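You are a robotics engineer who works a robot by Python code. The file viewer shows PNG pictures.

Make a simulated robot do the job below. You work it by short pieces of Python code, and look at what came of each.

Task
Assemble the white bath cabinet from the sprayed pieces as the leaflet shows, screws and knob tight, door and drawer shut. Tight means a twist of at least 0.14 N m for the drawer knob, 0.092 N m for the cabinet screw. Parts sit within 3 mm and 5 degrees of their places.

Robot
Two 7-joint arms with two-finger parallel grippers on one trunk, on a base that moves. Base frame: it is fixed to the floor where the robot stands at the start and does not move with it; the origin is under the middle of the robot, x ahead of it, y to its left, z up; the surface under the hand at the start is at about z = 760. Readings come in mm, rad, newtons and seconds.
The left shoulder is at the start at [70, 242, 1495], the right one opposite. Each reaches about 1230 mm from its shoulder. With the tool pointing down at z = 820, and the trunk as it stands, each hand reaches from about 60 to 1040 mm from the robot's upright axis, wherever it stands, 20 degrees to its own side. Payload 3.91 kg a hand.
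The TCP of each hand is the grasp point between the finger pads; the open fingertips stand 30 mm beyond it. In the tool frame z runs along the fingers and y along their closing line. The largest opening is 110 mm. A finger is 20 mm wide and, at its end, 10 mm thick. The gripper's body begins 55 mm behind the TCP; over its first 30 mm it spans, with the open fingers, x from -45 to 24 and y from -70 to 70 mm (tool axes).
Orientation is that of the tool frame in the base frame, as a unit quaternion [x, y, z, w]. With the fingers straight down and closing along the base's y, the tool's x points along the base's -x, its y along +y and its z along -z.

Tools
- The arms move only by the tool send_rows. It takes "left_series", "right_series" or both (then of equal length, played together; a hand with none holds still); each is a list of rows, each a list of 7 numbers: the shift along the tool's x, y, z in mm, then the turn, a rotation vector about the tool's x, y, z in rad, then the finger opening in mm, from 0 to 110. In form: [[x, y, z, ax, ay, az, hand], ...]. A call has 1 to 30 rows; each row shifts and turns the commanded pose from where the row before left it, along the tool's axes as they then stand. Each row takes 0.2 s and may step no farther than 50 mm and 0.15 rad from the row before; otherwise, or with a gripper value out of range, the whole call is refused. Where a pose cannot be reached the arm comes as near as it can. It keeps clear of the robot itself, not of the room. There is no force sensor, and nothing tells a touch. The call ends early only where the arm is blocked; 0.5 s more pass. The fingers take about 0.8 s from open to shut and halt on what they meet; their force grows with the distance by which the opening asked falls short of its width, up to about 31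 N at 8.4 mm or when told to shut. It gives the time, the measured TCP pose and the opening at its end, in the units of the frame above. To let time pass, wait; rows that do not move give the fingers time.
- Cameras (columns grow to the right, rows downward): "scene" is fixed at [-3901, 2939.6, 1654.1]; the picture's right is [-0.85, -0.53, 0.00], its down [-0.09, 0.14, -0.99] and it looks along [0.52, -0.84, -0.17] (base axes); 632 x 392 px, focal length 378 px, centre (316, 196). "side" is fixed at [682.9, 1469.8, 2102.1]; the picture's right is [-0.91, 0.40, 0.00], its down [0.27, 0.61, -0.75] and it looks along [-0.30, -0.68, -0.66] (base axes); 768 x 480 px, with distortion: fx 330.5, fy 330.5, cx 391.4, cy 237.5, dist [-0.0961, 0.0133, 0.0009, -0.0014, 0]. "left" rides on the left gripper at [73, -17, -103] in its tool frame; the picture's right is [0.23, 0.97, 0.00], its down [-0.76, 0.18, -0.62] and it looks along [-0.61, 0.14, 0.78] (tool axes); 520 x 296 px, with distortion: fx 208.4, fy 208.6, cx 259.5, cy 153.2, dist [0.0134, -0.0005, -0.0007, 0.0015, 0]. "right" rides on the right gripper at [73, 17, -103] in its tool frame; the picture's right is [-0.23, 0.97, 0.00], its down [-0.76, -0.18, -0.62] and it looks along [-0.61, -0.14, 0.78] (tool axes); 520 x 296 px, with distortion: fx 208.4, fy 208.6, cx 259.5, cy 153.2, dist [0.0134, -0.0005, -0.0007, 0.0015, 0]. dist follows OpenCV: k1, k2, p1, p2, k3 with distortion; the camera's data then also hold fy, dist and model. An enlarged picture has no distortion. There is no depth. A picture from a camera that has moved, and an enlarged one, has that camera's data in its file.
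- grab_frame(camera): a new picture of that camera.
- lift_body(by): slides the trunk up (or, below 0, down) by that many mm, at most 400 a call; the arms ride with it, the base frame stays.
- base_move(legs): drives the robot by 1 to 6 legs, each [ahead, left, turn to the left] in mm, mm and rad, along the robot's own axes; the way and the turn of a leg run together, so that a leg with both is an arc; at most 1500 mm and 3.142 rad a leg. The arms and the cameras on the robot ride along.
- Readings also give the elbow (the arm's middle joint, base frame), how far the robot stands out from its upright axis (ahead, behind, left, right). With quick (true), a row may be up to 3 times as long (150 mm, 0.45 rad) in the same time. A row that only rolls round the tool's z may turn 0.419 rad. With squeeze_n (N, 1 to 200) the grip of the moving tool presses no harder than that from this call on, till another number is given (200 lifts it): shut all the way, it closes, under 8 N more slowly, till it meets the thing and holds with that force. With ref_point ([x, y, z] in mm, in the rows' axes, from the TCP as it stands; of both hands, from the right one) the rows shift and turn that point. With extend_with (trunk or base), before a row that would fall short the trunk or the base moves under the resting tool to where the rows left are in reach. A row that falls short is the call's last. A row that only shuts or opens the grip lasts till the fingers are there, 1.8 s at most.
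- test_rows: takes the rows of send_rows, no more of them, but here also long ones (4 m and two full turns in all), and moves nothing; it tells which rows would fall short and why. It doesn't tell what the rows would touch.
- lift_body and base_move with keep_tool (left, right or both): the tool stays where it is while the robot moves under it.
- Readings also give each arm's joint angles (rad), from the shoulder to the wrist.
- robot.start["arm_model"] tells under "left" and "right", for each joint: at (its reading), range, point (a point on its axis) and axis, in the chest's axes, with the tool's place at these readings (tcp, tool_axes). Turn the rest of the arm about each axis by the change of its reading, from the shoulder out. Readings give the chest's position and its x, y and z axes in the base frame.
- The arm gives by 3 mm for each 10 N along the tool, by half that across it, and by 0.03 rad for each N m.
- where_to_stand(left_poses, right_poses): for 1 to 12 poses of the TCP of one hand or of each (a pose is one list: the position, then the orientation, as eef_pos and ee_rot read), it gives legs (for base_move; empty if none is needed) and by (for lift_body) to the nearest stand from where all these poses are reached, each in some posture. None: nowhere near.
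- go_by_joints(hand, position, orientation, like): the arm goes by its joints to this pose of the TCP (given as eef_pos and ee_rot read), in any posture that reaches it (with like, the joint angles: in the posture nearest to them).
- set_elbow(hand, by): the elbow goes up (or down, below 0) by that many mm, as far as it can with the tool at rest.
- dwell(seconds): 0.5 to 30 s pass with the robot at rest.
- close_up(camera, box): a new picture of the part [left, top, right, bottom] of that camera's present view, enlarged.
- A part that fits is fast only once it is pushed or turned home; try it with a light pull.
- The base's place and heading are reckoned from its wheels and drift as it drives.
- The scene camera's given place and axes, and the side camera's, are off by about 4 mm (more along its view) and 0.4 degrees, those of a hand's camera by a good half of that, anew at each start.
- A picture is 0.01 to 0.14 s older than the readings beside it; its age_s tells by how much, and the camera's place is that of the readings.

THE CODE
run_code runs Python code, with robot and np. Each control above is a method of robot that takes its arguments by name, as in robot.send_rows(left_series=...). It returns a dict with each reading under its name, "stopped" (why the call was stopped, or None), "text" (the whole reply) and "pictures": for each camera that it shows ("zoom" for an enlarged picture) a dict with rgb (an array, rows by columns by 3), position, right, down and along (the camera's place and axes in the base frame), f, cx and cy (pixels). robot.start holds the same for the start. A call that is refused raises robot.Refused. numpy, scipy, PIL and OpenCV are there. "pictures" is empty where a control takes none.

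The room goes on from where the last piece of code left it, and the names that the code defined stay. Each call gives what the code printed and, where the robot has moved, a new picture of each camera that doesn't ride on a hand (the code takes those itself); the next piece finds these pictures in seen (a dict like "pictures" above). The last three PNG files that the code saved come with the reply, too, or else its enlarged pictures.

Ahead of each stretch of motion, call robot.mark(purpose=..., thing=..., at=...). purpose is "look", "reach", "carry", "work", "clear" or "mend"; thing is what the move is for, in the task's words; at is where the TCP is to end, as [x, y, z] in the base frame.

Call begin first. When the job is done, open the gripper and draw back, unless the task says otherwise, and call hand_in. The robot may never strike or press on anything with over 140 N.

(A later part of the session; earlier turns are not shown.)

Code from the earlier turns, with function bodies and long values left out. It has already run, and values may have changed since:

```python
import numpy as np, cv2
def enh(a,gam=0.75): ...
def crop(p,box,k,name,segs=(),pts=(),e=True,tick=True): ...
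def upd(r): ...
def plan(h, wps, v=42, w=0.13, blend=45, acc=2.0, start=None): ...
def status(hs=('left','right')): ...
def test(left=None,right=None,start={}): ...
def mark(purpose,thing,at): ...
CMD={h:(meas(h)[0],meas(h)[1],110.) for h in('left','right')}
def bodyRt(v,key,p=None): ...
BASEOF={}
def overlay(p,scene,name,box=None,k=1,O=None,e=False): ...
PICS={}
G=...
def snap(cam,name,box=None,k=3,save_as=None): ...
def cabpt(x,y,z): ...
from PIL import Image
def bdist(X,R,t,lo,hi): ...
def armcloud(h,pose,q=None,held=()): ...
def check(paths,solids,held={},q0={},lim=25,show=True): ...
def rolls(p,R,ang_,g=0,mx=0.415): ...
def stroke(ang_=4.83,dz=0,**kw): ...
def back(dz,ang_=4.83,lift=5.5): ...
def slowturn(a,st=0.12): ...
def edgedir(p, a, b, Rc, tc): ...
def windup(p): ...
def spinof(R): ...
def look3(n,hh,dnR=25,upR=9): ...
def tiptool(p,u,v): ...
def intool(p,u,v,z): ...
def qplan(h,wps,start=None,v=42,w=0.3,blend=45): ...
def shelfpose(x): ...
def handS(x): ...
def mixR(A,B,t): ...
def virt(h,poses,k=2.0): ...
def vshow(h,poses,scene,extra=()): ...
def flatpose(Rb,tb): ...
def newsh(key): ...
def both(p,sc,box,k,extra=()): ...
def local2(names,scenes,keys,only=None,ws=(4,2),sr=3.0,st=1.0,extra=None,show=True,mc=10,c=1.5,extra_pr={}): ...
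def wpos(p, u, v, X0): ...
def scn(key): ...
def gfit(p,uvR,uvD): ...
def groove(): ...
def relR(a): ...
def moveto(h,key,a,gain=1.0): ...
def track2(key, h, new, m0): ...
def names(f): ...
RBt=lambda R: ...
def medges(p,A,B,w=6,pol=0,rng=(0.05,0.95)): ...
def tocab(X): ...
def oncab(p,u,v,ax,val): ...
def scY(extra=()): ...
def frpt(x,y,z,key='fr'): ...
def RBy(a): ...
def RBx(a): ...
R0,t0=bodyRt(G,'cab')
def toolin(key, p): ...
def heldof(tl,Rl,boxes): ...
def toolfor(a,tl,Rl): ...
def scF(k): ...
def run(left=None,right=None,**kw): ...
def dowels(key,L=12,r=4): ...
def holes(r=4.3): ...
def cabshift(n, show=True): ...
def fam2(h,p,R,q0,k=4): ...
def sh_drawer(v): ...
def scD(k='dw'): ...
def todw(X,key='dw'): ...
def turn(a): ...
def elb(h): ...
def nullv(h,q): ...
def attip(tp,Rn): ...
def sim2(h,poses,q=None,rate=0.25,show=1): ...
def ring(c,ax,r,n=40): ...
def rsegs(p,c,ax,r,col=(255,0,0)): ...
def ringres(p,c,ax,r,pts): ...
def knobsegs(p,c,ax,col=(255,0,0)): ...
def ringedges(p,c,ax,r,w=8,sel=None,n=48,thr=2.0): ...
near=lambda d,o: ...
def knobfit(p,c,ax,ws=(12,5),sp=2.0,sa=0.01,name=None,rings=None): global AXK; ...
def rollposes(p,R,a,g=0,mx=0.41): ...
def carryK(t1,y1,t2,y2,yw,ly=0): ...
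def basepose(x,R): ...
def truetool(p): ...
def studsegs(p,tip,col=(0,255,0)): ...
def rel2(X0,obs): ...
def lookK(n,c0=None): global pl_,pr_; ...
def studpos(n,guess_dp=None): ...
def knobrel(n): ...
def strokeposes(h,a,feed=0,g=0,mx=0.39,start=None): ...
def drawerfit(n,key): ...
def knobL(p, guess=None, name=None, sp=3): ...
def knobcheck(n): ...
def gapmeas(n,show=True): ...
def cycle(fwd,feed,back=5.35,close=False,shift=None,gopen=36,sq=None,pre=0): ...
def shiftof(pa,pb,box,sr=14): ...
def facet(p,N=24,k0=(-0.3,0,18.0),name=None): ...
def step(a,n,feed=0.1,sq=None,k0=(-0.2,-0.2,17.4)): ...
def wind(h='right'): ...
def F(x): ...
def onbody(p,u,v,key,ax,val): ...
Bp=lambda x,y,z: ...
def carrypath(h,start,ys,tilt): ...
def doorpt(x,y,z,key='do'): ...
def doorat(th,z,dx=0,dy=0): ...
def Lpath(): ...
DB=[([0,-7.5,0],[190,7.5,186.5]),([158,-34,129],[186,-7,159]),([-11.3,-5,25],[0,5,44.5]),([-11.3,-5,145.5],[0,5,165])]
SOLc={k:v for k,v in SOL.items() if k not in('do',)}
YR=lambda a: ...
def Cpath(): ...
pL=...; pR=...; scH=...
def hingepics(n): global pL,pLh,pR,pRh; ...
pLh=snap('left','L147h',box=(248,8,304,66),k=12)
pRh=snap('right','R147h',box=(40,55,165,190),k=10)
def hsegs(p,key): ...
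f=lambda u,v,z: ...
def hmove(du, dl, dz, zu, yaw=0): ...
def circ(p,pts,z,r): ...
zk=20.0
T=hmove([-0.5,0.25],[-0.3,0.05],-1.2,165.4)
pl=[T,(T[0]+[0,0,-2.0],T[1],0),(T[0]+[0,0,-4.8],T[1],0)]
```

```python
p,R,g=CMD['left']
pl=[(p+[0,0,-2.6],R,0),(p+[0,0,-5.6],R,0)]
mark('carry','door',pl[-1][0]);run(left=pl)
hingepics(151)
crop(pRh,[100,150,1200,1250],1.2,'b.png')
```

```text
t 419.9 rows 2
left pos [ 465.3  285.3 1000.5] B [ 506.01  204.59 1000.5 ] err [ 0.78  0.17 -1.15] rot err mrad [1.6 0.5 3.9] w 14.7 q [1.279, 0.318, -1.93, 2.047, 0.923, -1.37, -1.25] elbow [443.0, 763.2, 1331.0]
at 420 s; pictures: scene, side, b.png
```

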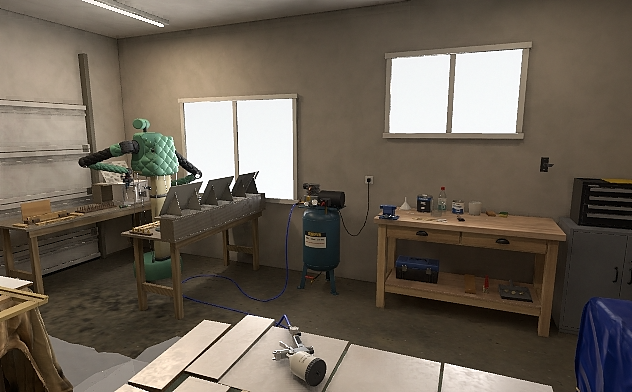

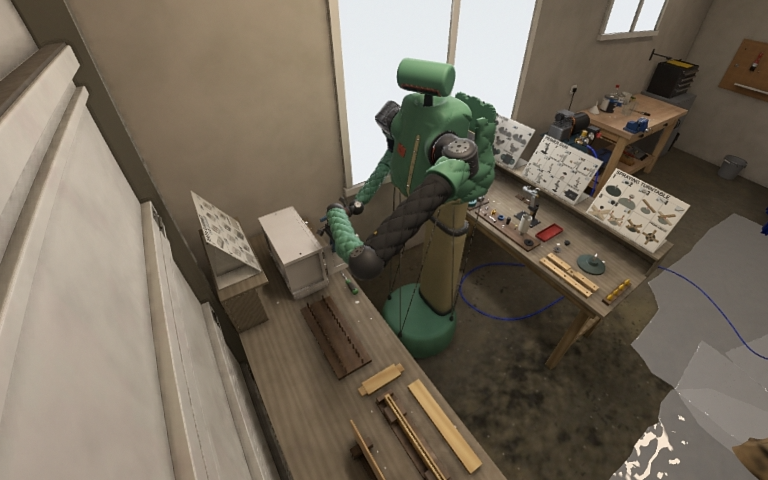

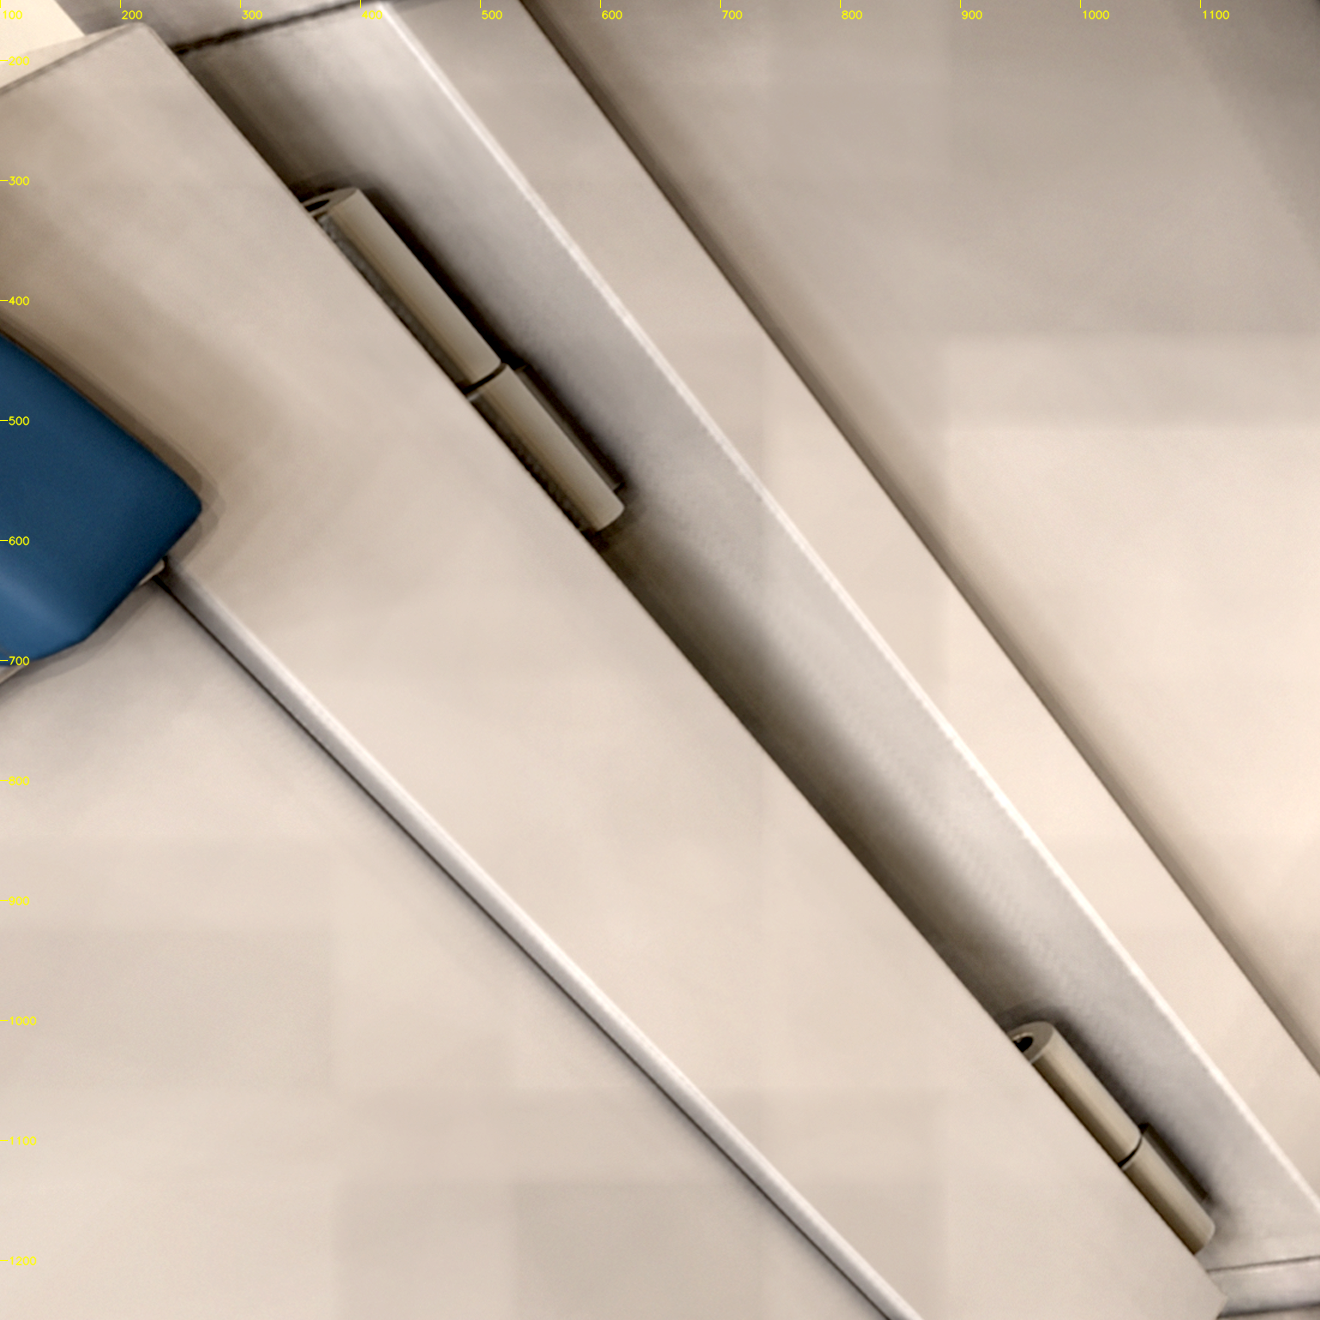

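```python
p,R,g=CMD['left'];mark('clear','door',p);run(left=[(p,R,30)])
hingepics(152)
for b in((90,140,140,190),(225,195,275,235),(610,90,660,130),(470,500,520,540),(880,135,985,235)): print(b,shiftof(PICS['R151'],pR,b,sr=8).round(2),shiftof(PICS['R145'],pR,b,sr=8).round(2))
G['dh']=np.array(doorat(90,7.5),float)
u=local2(['L152','R152'],[scH,scH],{'dh':[2,2,2,0.5,0.5,2]},ws=(9,5,2),sr=5,st=2,show=True)
crop(pRh,[100,150,1200,1250],0.9,'b.png');overlay(pL,scH,'a.png',e=True)
t,R=truetool(pL);print('true tcp cab',tocab(t),'cmd cab',tocab(CMD['left'][0]))
```

```text
t 420.5 rows 1
left pos [ 464.9  284.8 1000.2] B [ 505.53  204.16 1000.2 ] err [ 0.38 -0.33 -1.45] rot err mrad [1.2 2.4 5.9] w 30.0 q [1.279, 0.316, -1.93, 2.046, 0.925, -1.37, -1.25] elbow [443.0, 763.2, 1331.0]
(90, 140, 140, 190) [1.46 0.05 0.96] [1.58 1.07 0.43]
(225, 195, 275, 235) [ 1.18 -0.04  0.97] [ 1.9  -0.6   0.88]
(610, 90, 660, 130) [0.91 0.21 0.99] [ 0.62 -0.08  0.99]
(470, 500, 520, 540) [ 0.21 -0.22  0.96] [1.68 0.41 0.74]
(880, 135, 985, 235) [0.49 0.43 0.98] [-0.16 -0.28  0.98]
dh [-30.84, 181.1, 7.64, -0.04, 0.25, -179.93] +- [0.27, 0.29, 0.16, 0.12, 0.09, 0.09]
dp_L152 [1.45, -0.52, 4.86, -0.45, -0.23, 1.57] +- [1.85, 0.71, 0.57, 0.12, 0.45, 0.39]
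dp_R152 [-2.1, 0.01, -3.1, -0.74, 1.02, -1.95] +- [0.45, 0.88, 0.95, 0.23, 0.29, 0.24]
rms 1.2 max 2.42
true tcp cab [-84.88 180.47 188.69] cmd cab [-85.99 181.51 189.66]
at 421 s; pictures: scene, side, b.png, a.png
```

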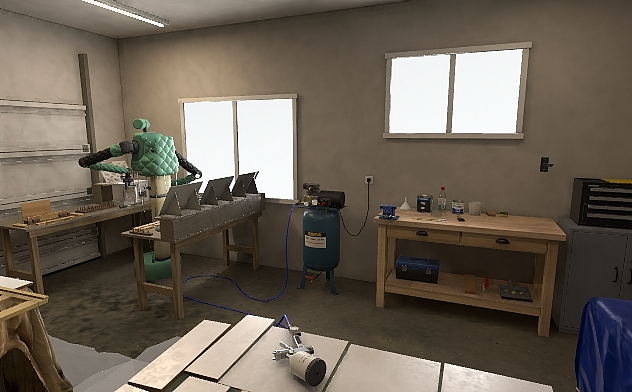

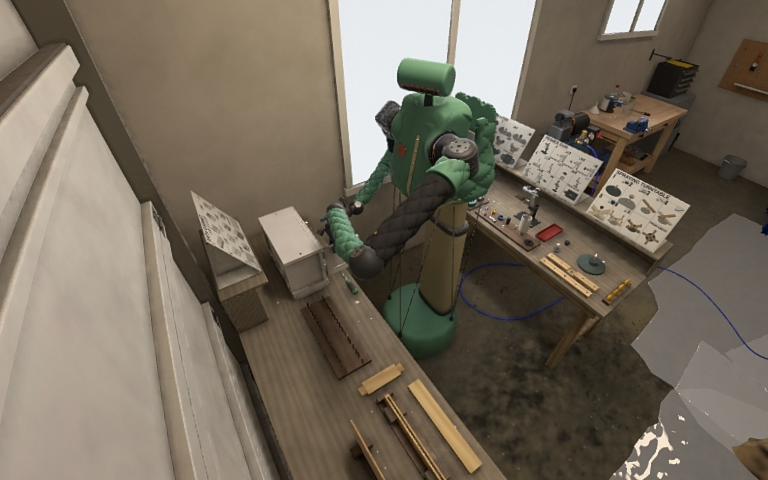

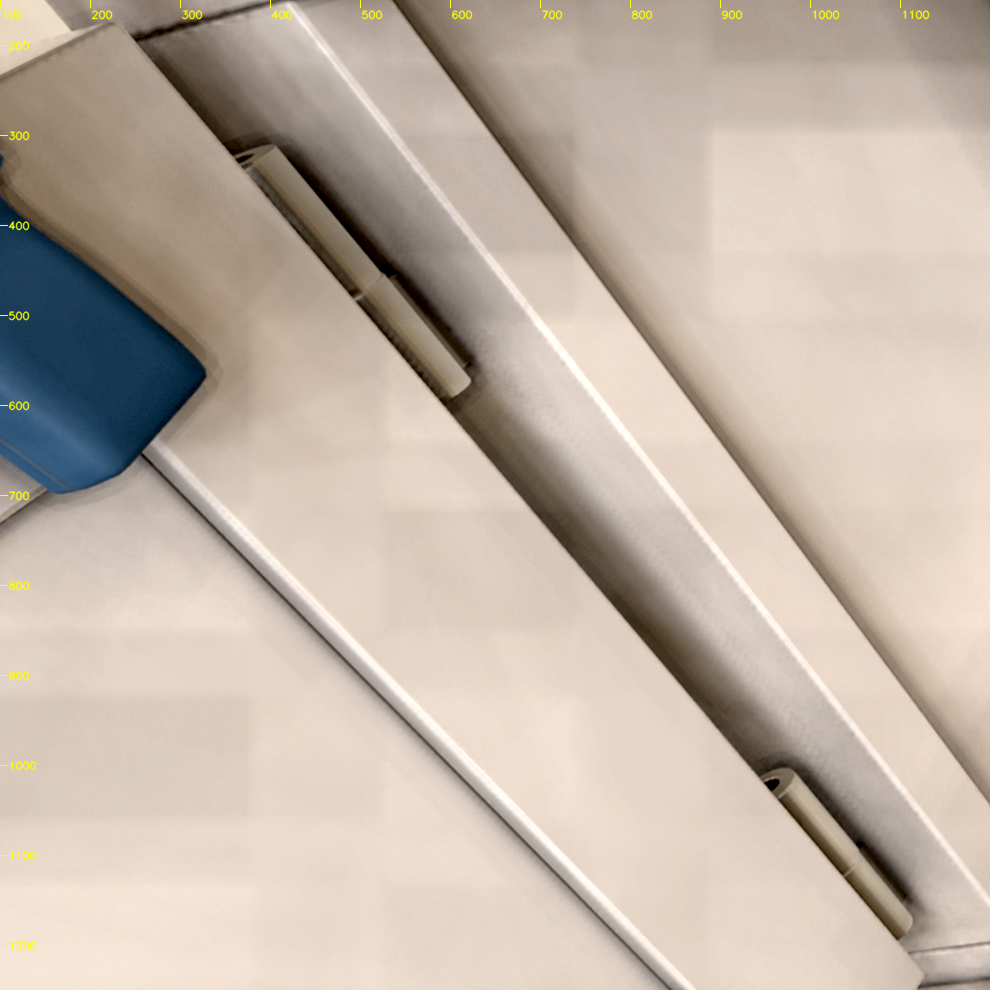

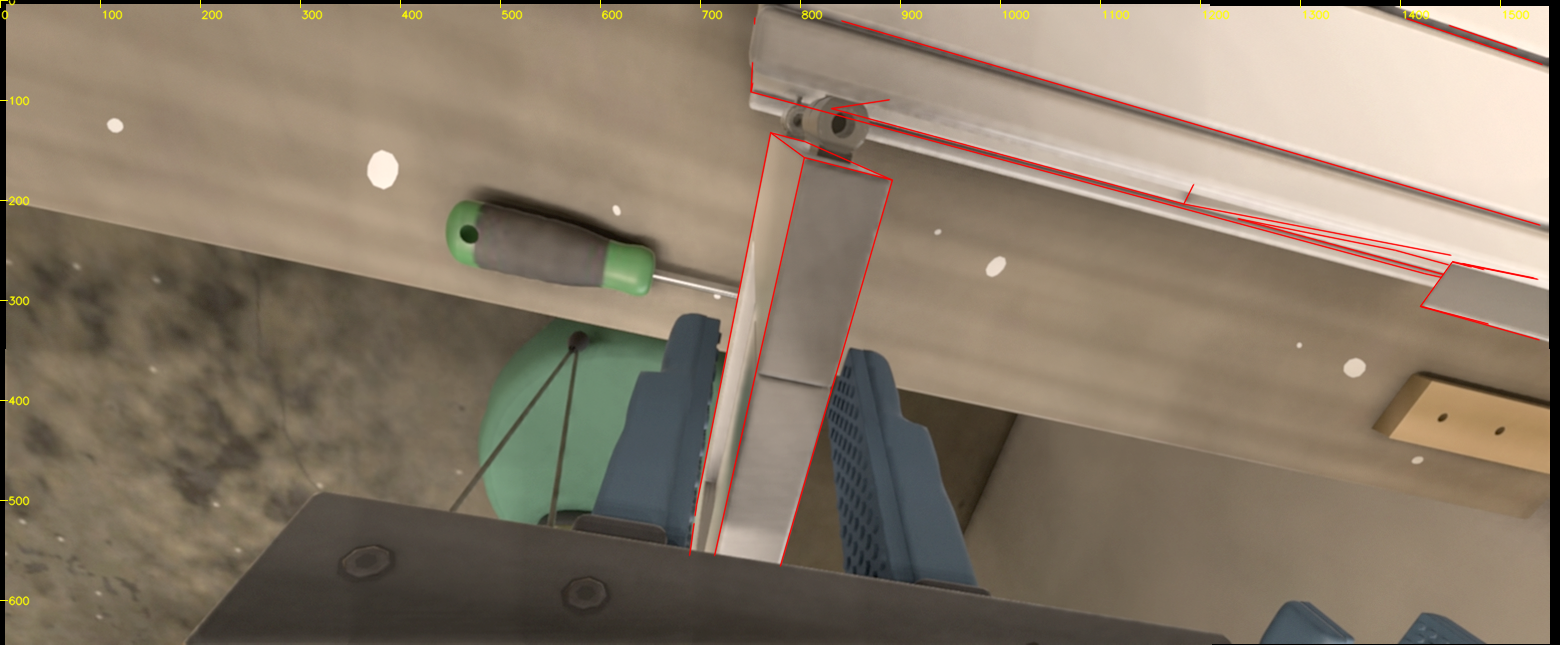

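```python
p,R,g=CMD['left'];off=np.array([1.1,-1.0,-1.0]);AX=np.array([-24.55,181.2])
def pushpt(th,r=125,extra=0,z=203):
    a=np.radians(th);d=np.array([-np.sin(a),-np.cos(a)]);n=np.array([-np.cos(a),np.sin(a)])
    X=AX+r*d+(7.5+16*np.cos(a)+10*np.sin(a)+extra)*n;return cabpt(*(np.r_[X,z]-off))
hop=[(cabpt(-98,182,237),R,30),(cabpt(-135,214,237),R,0),(pushpt(90,extra=14),R,0)]
arc=[(pushpt(t),R,0,v) for t,v in((80,22),(68,24),(56,24),(44,24),(32,20),(20,15),(10,11),(4,7))]+[(pushpt(-0.25,extra=-0.8),R,0,5)]
pl=plan('left',hop+arc,v=28,blend=[14,14,10]+[12]*9,acc=2.2)
print(len(pl));print([tocab(s[0]).round().astype(int).tolist()+[int(s[2])] for s in pl])
G['dO']=np.array(doorat(90,7.6),float);BASEOF['dO']='cab';Rb,tb=bodyRt(G,'dO')
S2=dict(SOLc);check({'left':pl},S2,lim=30)
print([round(float(min(bdist(armcloud('left',s)[0],Rb,tb,*b).min() for b in DB)),1) for s in pl[:10]])
sim2('left',pl,show=0);r=test(left=pl)
```

```text
20
[[-87, 182, 196, 30], [-92, 182, 213, 30], [-103, 186, 236, 25], [-124, 204, 237, 9], [-142, 214, 223, 0], [-151, 205, 204, 0], [-152, 184, 204, 0], [-150, 161, 204, 0], [-144, 138, 204, 0], [-135, 117, 204, 0], [-122, 100, 204, 0], [-110, 87, 204, 0], [-98, 78, 204, 0], [-88, 71, 204, 0], [-78, 66, 204, 0], [-70, 63, 204, 0], [-63, 61, 204, 0], [-57, 59, 204, 0], [-52, 58, 204, 0], [-48, 57, 204, 0]]
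left N 20 end q [ 1.28  0.12 -1.84  1.81  1.03 -1.39 -1.32] elbowB [ 577.  561. 1326.] ikerr 0.1 margins {}
   near ('left', 'hand', 'frF') (14.8, 19)
   near ('left', 'hand', 'mould') (12.8, 19)
[7.2, 7.4, 9.2, 10.4, 14.5, 1.9, -5.7, 1.9, 20.3, 41.4]
left elbow min [ 554.  561. 1315.] max [ 577.  701. 1355.] end q [ 1.28  0.12 -1.84  1.81  1.03 -1.39 -1.32]
test 20 every row is in reach
at 421 s; pictures: scene, side
```

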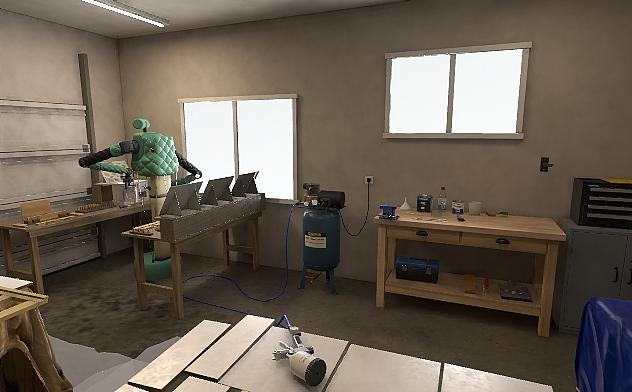

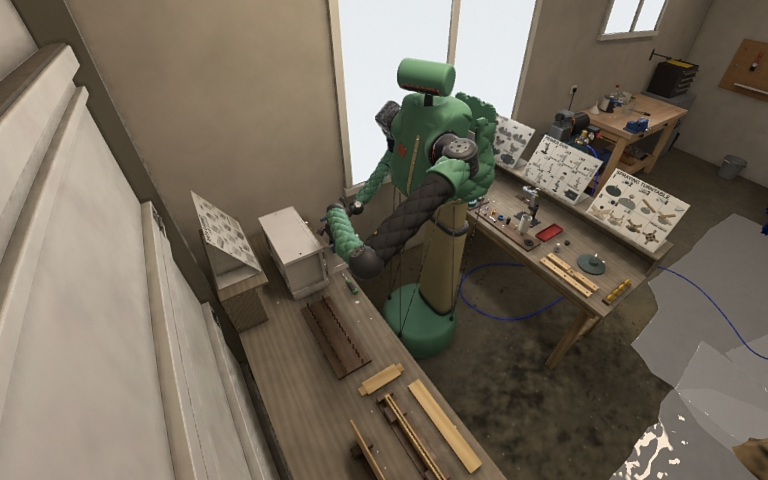

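```python
hop=[(cabpt(-96,182,240),R,30,20),(cabpt(-135,224,240),R,0,24),(pushpt(90,extra=22),R,0,22),(pushpt(89),R,0,12)]
arc=[(pushpt(t),R,0,v) for t,v in((80,14),(68,20),(56,21),(44,21),(32,19),(20,15),(10,11),(4,7))]+[(pushpt(-0.25,extra=-0.8),R,0,5)]
pl=plan('left',hop+arc,v=26,blend=[10,14,10,6]+[12]*9,acc=2.2)
print(len(pl));print([tocab(s[0]).round().astype(int).tolist()+[int(s[2])] for s in pl])
Dd=[round(float(min(bdist(armcloud('left',s)[0],Rb,tb,*b).min() for b in DB)),1) for s in pl[:12]];print(Dd)
r=test(left=pl)
if len(pl)<=30 and 'every row is in reach' in r['text'] and min(Dd[:7])>6:
    mark('work','door',pl[-1][0]);run(left=pl)
    pL=snap('left','L153',k=3);pR=snap('right','R153',k=3)
    G['dh']=np.array(doorat(0,7.6,dy=-0.5),float)
    overlay(pL,scH,'a.png',e=True);overlay(pR,scH,'b.png',e=True)
```

```text
24
[[-87, 182, 195, 30], [-90, 182, 211, 30], [-94, 182, 230, 29], [-106, 193, 240, 22], [-122, 210, 240, 9], [-138, 223, 233, 0], [-147, 222, 213, 0], [-151, 212, 204, 0], [-151, 200, 204, 0], [-152, 187, 204, 0], [-151, 171, 204, 0], [-148, 151, 204, 0], [-142, 132, 204, 0], [-133, 114, 204, 0], [-121, 99, 204, 0], [-109, 87, 204, 0], [-98, 78, 204, 0], [-87, 71, 204, 0], [-78, 66, 204, 0], [-69, 63, 204, 0], [-63, 61, 204, 0], [-57, 59, 204, 0], [-52, 58, 204, 0], [-48, 57, 204, 0]]
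[7.2, 7.4, 8.2, 13.4, 14.7, 24.2, 20.3, 7.1, 1.0, -2.9, -6.4, 7.3]
test 24 every row is in reach
t 425.6 rows 24
left pos [ 523.6  170.1 1013.3] B [ 544.49   81.35 1013.3 ] err [-0.14  0.87 -2.67] rot err mrad [-0.6  2.3  3.7] w 0.0 q [1.264, 0.11, -1.843, 1.817, 1.012, -1.403, -1.309] elbow [478.7, 653.4, 1320.1]
at 426 s; pictures: scene, side, a.png, b.png
```

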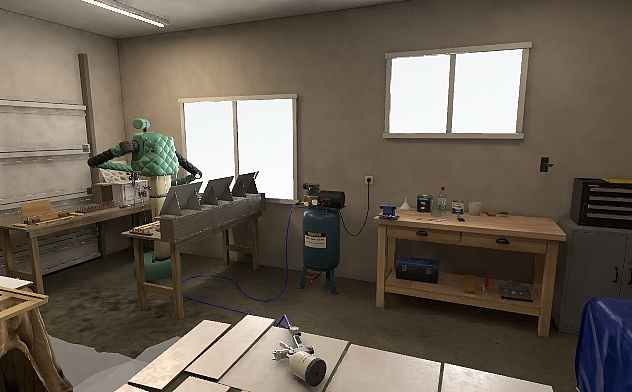

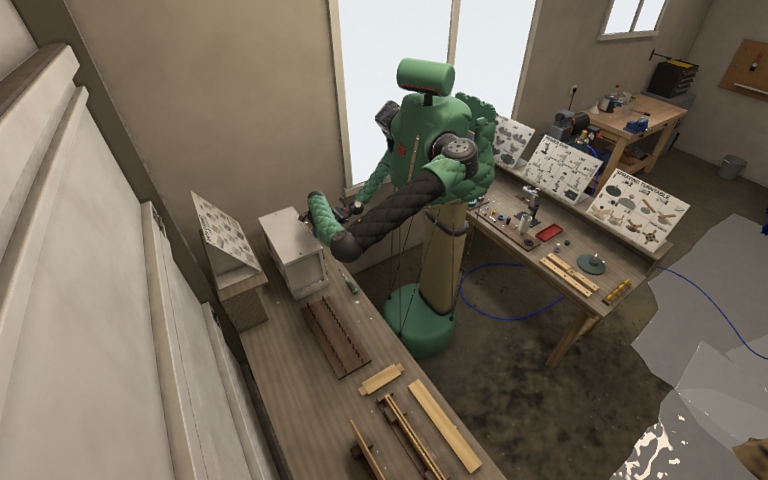

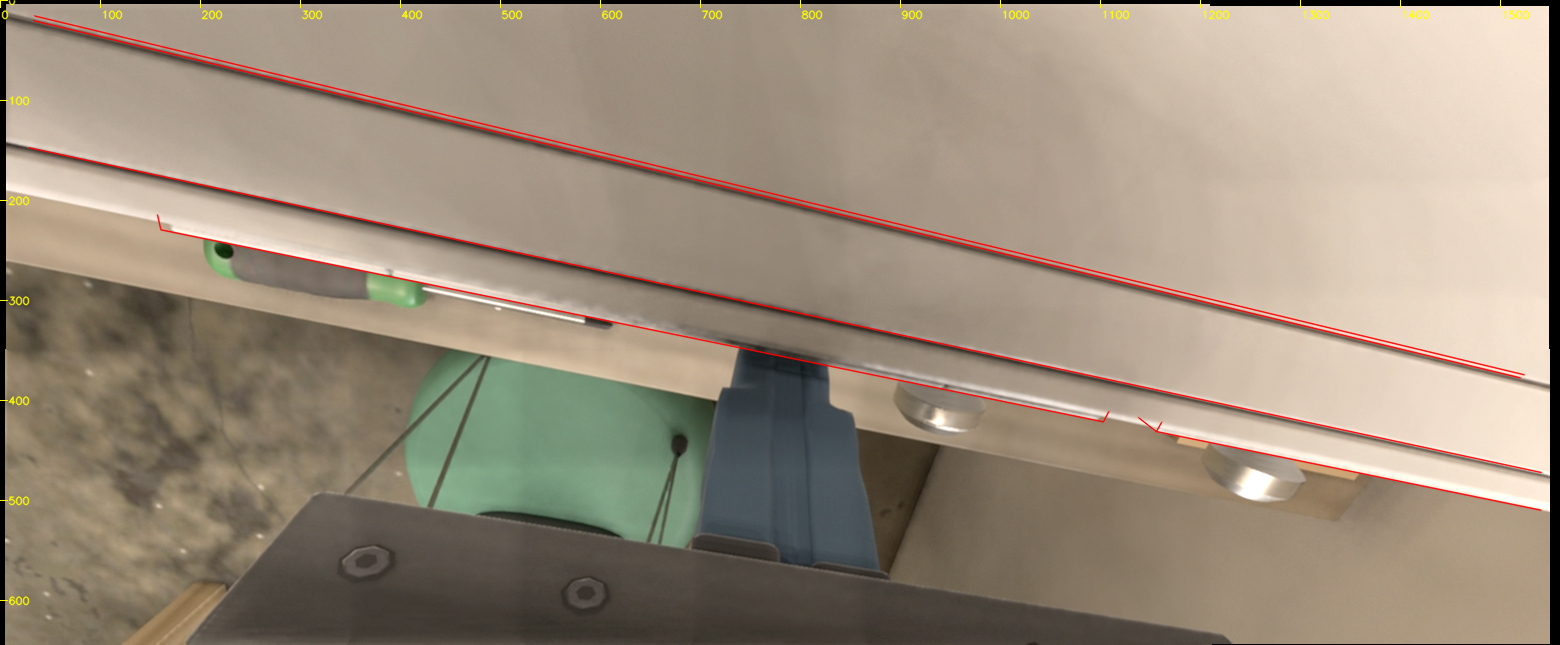

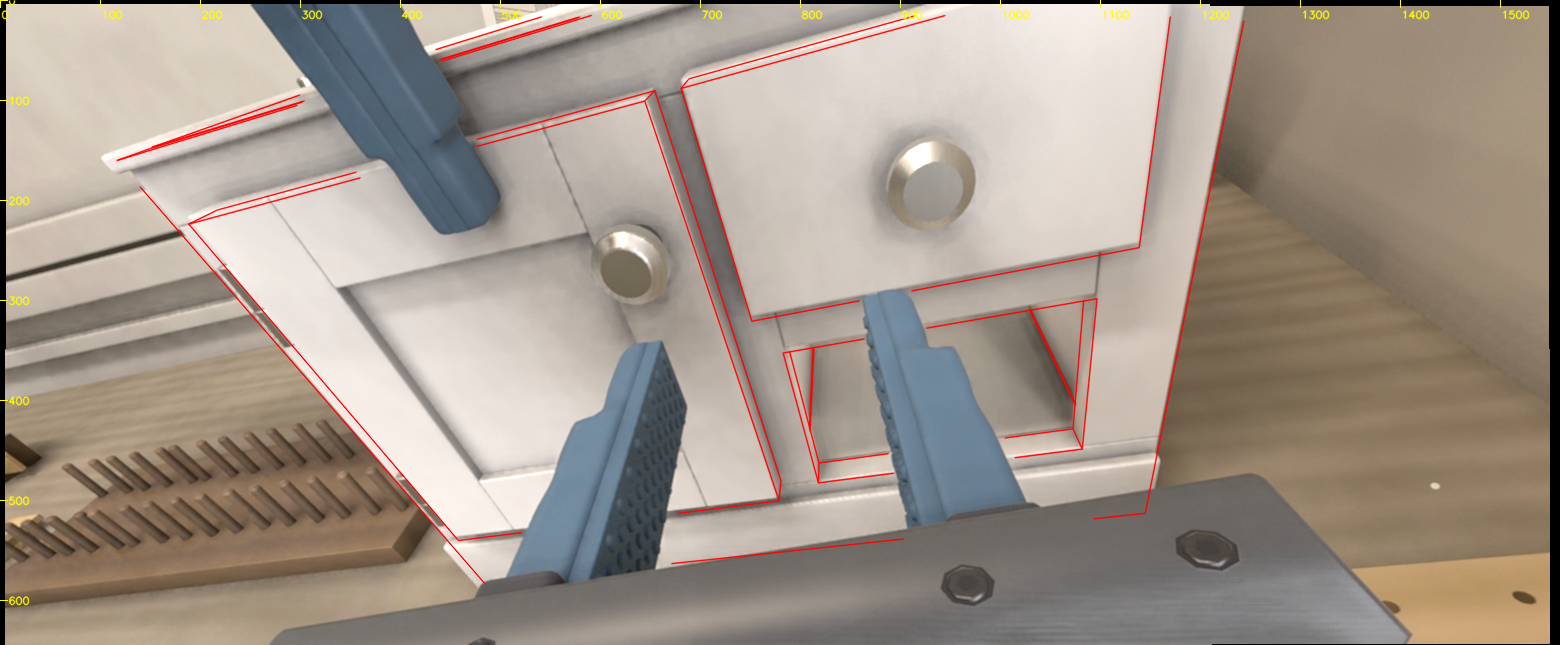

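```python
G['dwK']=np.array(G['dwF']).copy()
scZ=[(s,('dwK' if k=='dwF' else k)) for s,k in scH]
u=local2(['L153','R153'],[scZ,scZ],{'dh':[0.4,0.6,0.4,0.2,0.2,1.5],'dwK':[1.5,1,0.5,0.3,0.3,0.6]},ws=(6,4,2),sr=5,st=2,show=True)
pz=snap('left','L153z',box=(280,80,440,175),k=8);pz['dp']=pL['dp']
pz2=snap('left','L153y',box=(10,0,170,110),k=8);pz2['dp']=pL['dp']
overlay(pz,scZ,'a.png',e=True);crop(pz,[0,0,1280,760],1,'b.png');crop(pz2,[0,0,1280,880],1,'c.png')
```

```text
dh [-24.03, 175.39, 8.75, 0.02, 0.26, -90.03] +- [0.27, 0.26, 0.14, 0.09, 0.06, 0.08]
dwK [-16.42, -100.57, 110.98, -0.05, 0.17, 0.11] +- [0.32, 0.22, 0.17, 0.1, 0.22, 0.13]
dp_L153 [-1.44, 0.66, 1.23, 0.25, -1.48, -0.34] +- [3.54, 4.59, 0.82, 0.48, 1.01, 0.59]
dp_R153 [-0.89, -2.66, 1.33, -0.84, -0.41, -1.15] +- [0.7, 1.02, 1.26, 0.31, 0.46, 0.31]
rms 1.18 max 2.87
at 426 s; pictures: a.png, b.png, c.png
```

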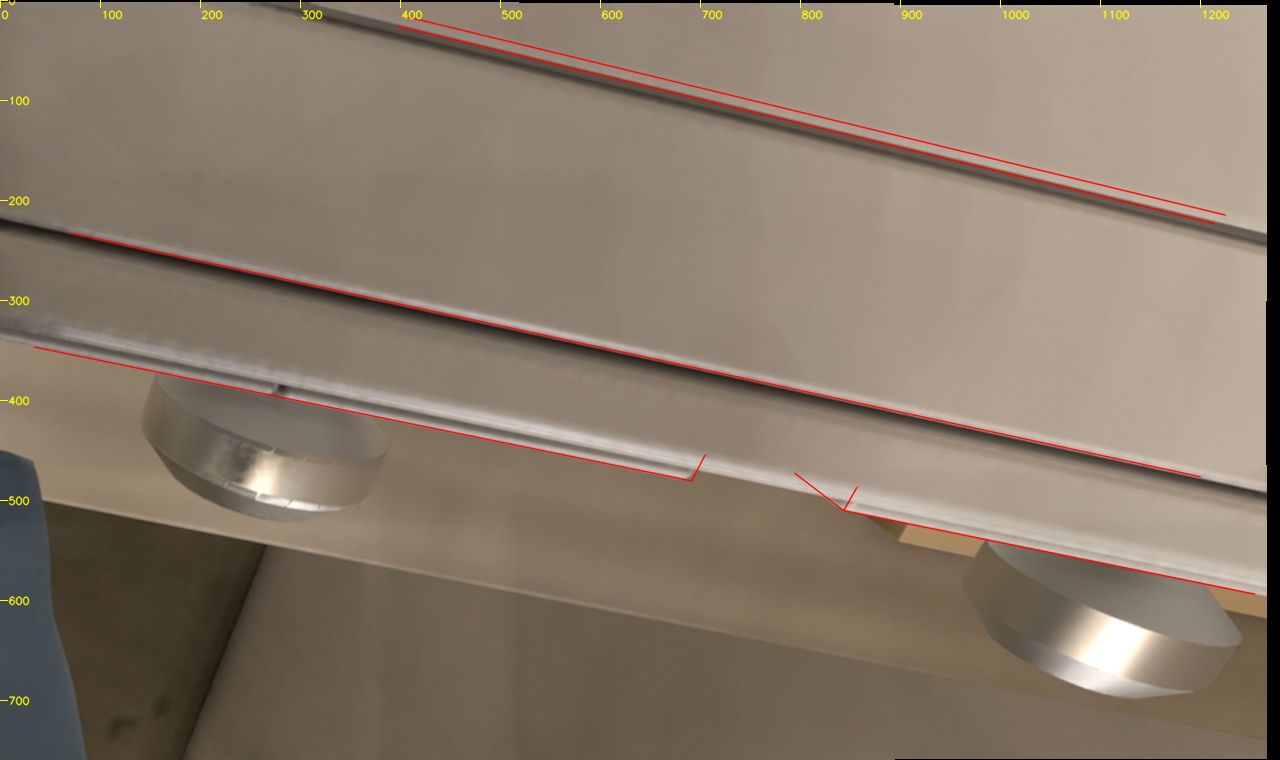

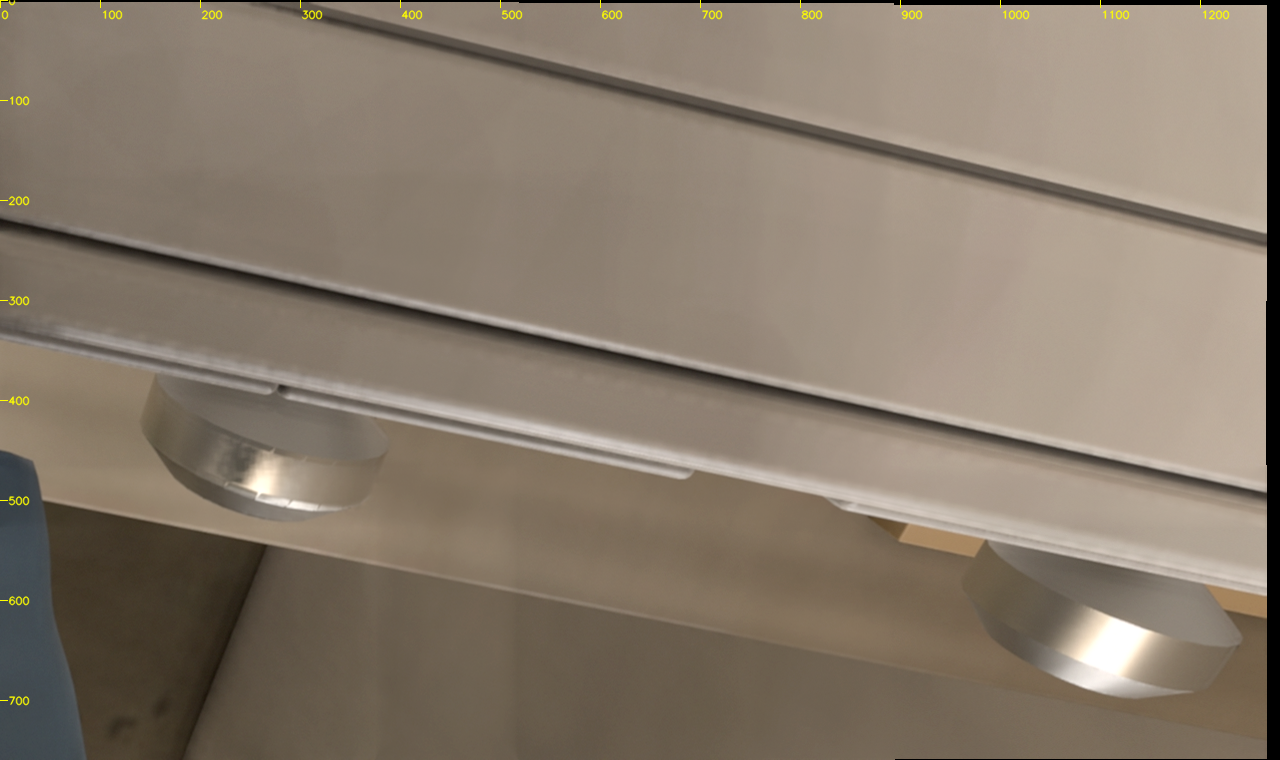

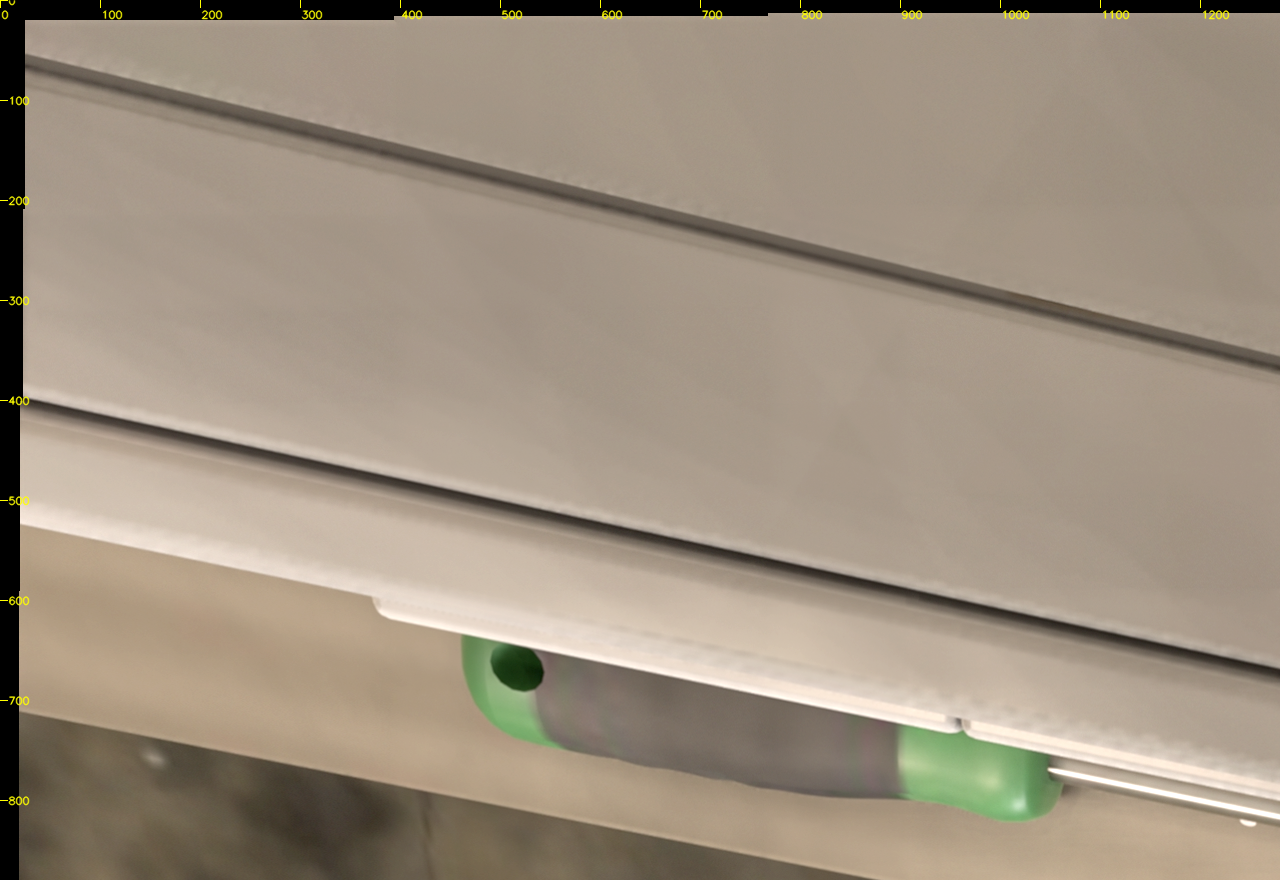

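```python
p,R,g=CMD['left']
pl=plan('left',[(p+R0@[-22,0,4],R,0),(cabpt(-140,120,262),R,60)],v=32,blend=15)
check({'left':pl},SOLc,lim=30)
mark('clear','door',pl[-1][0]);run(left=pl)
pL=snap('left','L154',k=3);pR=snap('right','R154',k=3)
u=local2(['R154'],[scZ],{'dh':[0.3,0.4,0.3,0.1,0.1,1.5]},ws=(6,4,2),sr=5,st=2,show=True)
for nm,b in(('door knob',(590,220,675,305)),('door corner',(745,470,790,510)),('drawer knob',(880,135,985,235)),('frame',(1120,430,1170,470)),('frame TL',(90,140,140,190))): print(nm,shiftof(PICS['R153'],pR,b,sr=8).round(2))
ps=snap('side','S154',box=(180,170,470,480),k=4)
Image.fromarray(enh(pR['rgb'])).save('a.png');Image.fromarray(enh(pL['rgb'])).save('b.png');Image.fromarray(enh(ps['rgb'])).save('c.png')
```

```text
left N 7 end q [ 1.31  0.21 -1.83  2.12  1.02 -1.51 -1.15] elbowB [ 577.  610. 1341.] ikerr 0.1 margins {}
   near ('left', 'hand', 'frF') (19.8, 0)
   near ('left', 'hand', 'mould') (17.7, 0)
t 427.3 rows 7
left pos [ 423.1  215.4 1072.5] B [ 452.85  142.61 1072.5 ] err [ 1.11  0.24 -1.47] rot err mrad [-4.2 -0.   1.3] w 60.5 q [1.297, 0.195, -1.845, 2.114, 0.998, -1.511, -1.134] elbow [470.4, 697.7, 1342.4]
dh [-23.85, 175.57, 8.76, 0.01, 0.25, -89.74] +- [0.28, 0.25, 0.15, 0.1, 0.05, 0.17]
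dp_R154 [1.04, -7.41, 0.94, -1.51, -0.71, -2.4] +- [0.47, 0.99, 1.05, 0.25, 0.32, 0.25]
rms 1.2 max 2.45
door knob [ 0.14 -0.19  0.97]
door corner [-0.14 -0.23  0.99]
drawer knob [-0.03 -0.15  0.99]
frame [-0.11 -0.05  1.  ]
frame TL [ 0.   -0.28  0.62]
at 427 s; pictures: scene, side, a.png, b.png, c.png
```

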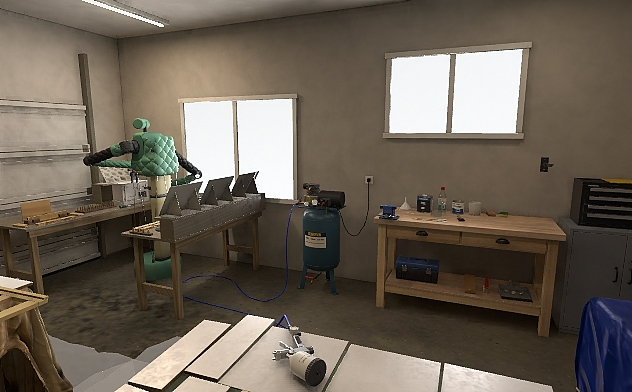

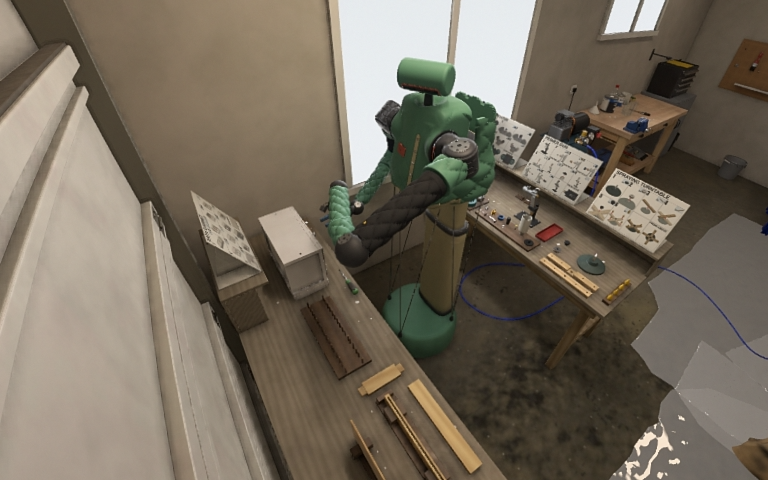

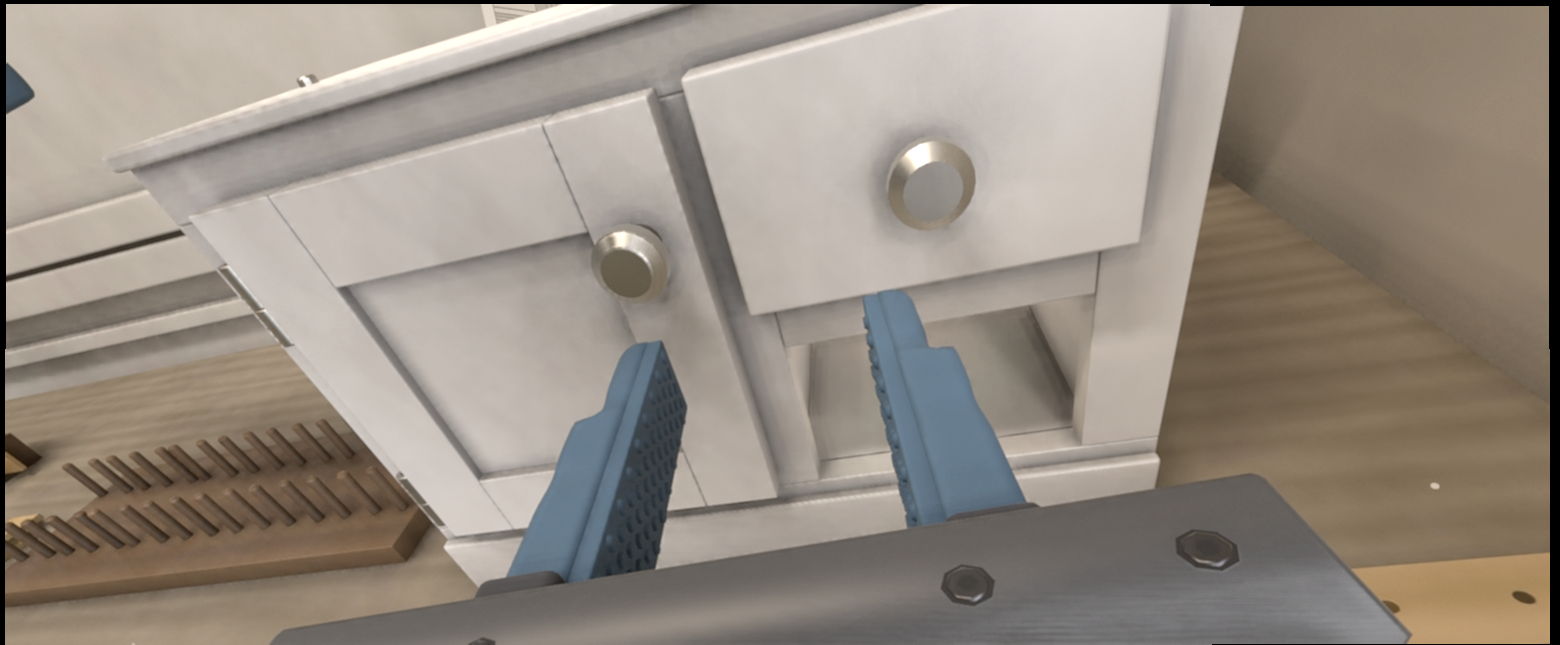

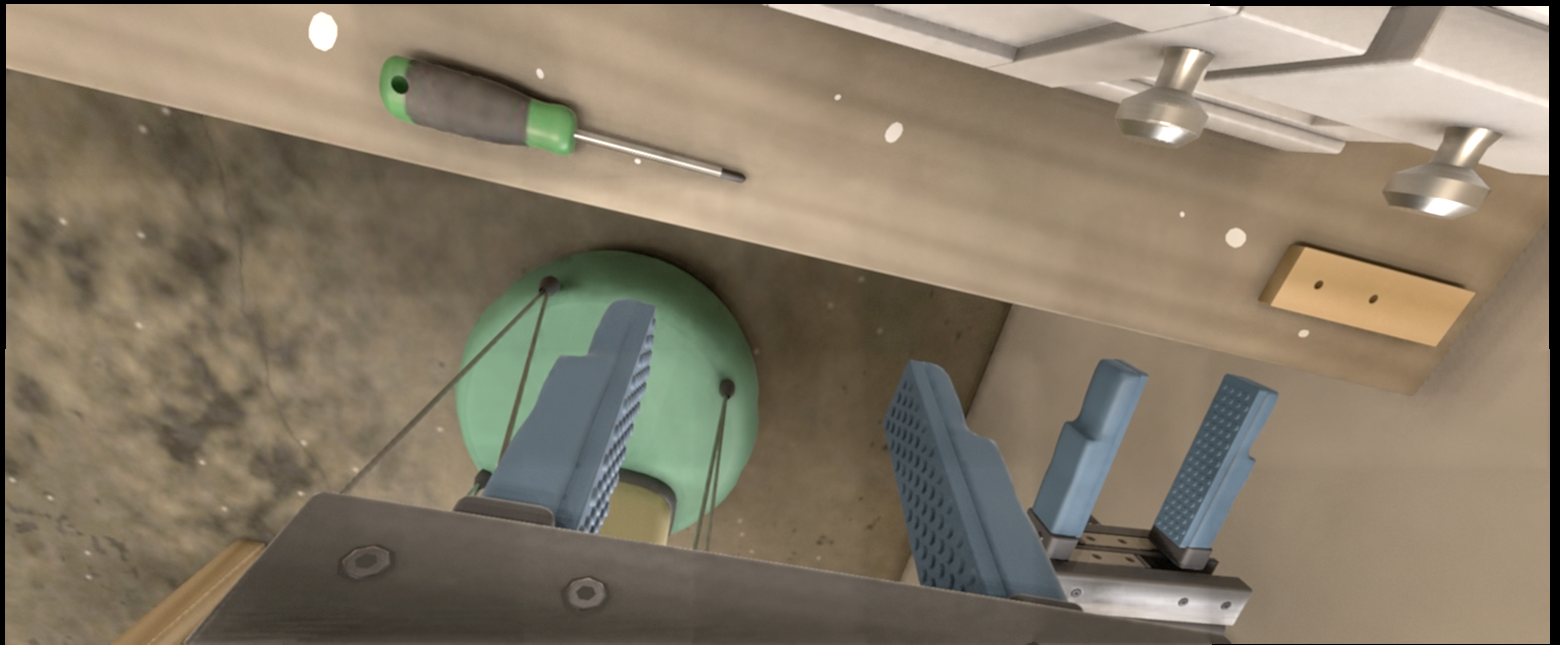

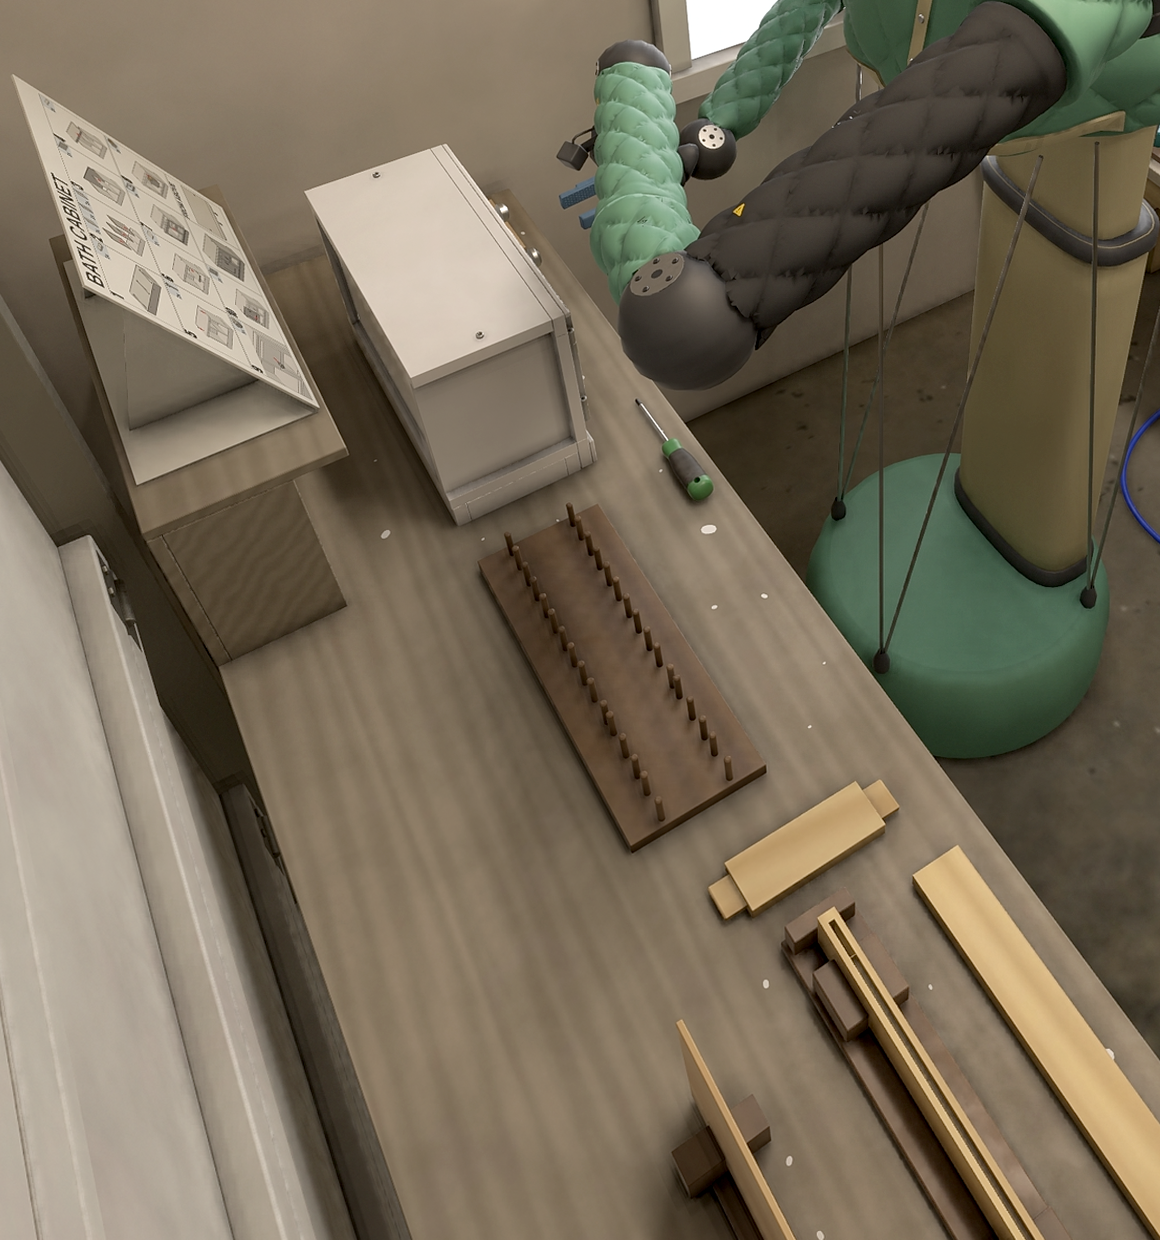

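```python
r=robot.dwell(seconds=3);upd(r)
pR2=snap('right','R155',k=3)
for nm,b in(('door knob',(590,220,675,305)),('door corner',(745,470,790,510)),('drawer knob',(880,135,985,235)),('frame',(1120,430,1170,470))): print(nm,shiftof(PICS['R154'],pR2,b,sr=8).round(2))
ps=snap('side','S155',box=(250,198,345,305),k=10)
try: print(cabshift('S155',show=False))
except Exception as e: print('cabshift',e)
Image.fromarray(enh(ps['rgb'])).save('a.png');status()
```

```text
door knob [-0.07  0.11  1.  ]
door corner [0.19 0.14 0.99]
drawer knob [0.07 0.07 1.  ]
frame [0.11 0.04 1.  ]
[169.25 169.08 170.16 169.73 199.85]
left pos [ 423.   215.2 1072.2] B [ 452.72  142.43 1072.2 ] err [ 1.01  0.04 -1.77] rot err mrad [-2.   0.2 -0.5] w 60.5 q [1.297, 0.195, -1.845, 2.112, 1.0, -1.511, -1.134] elbow [472.0, 696.9, 1342.1]
right pos [431.7  38.2 962. ] B [432.08 -33.57 962.  ] err [-0.95 -1.18  0.08] rot err mrad [ 7.3  0.2 -0.6] w 45.8 q [-0.677, 0.653, -0.208, 2.145, 1.442, 0.473, 2.119] elbow [-132.0, -288.3, 1133.5]
at 430 s; pictures: scene, side, a.png
```

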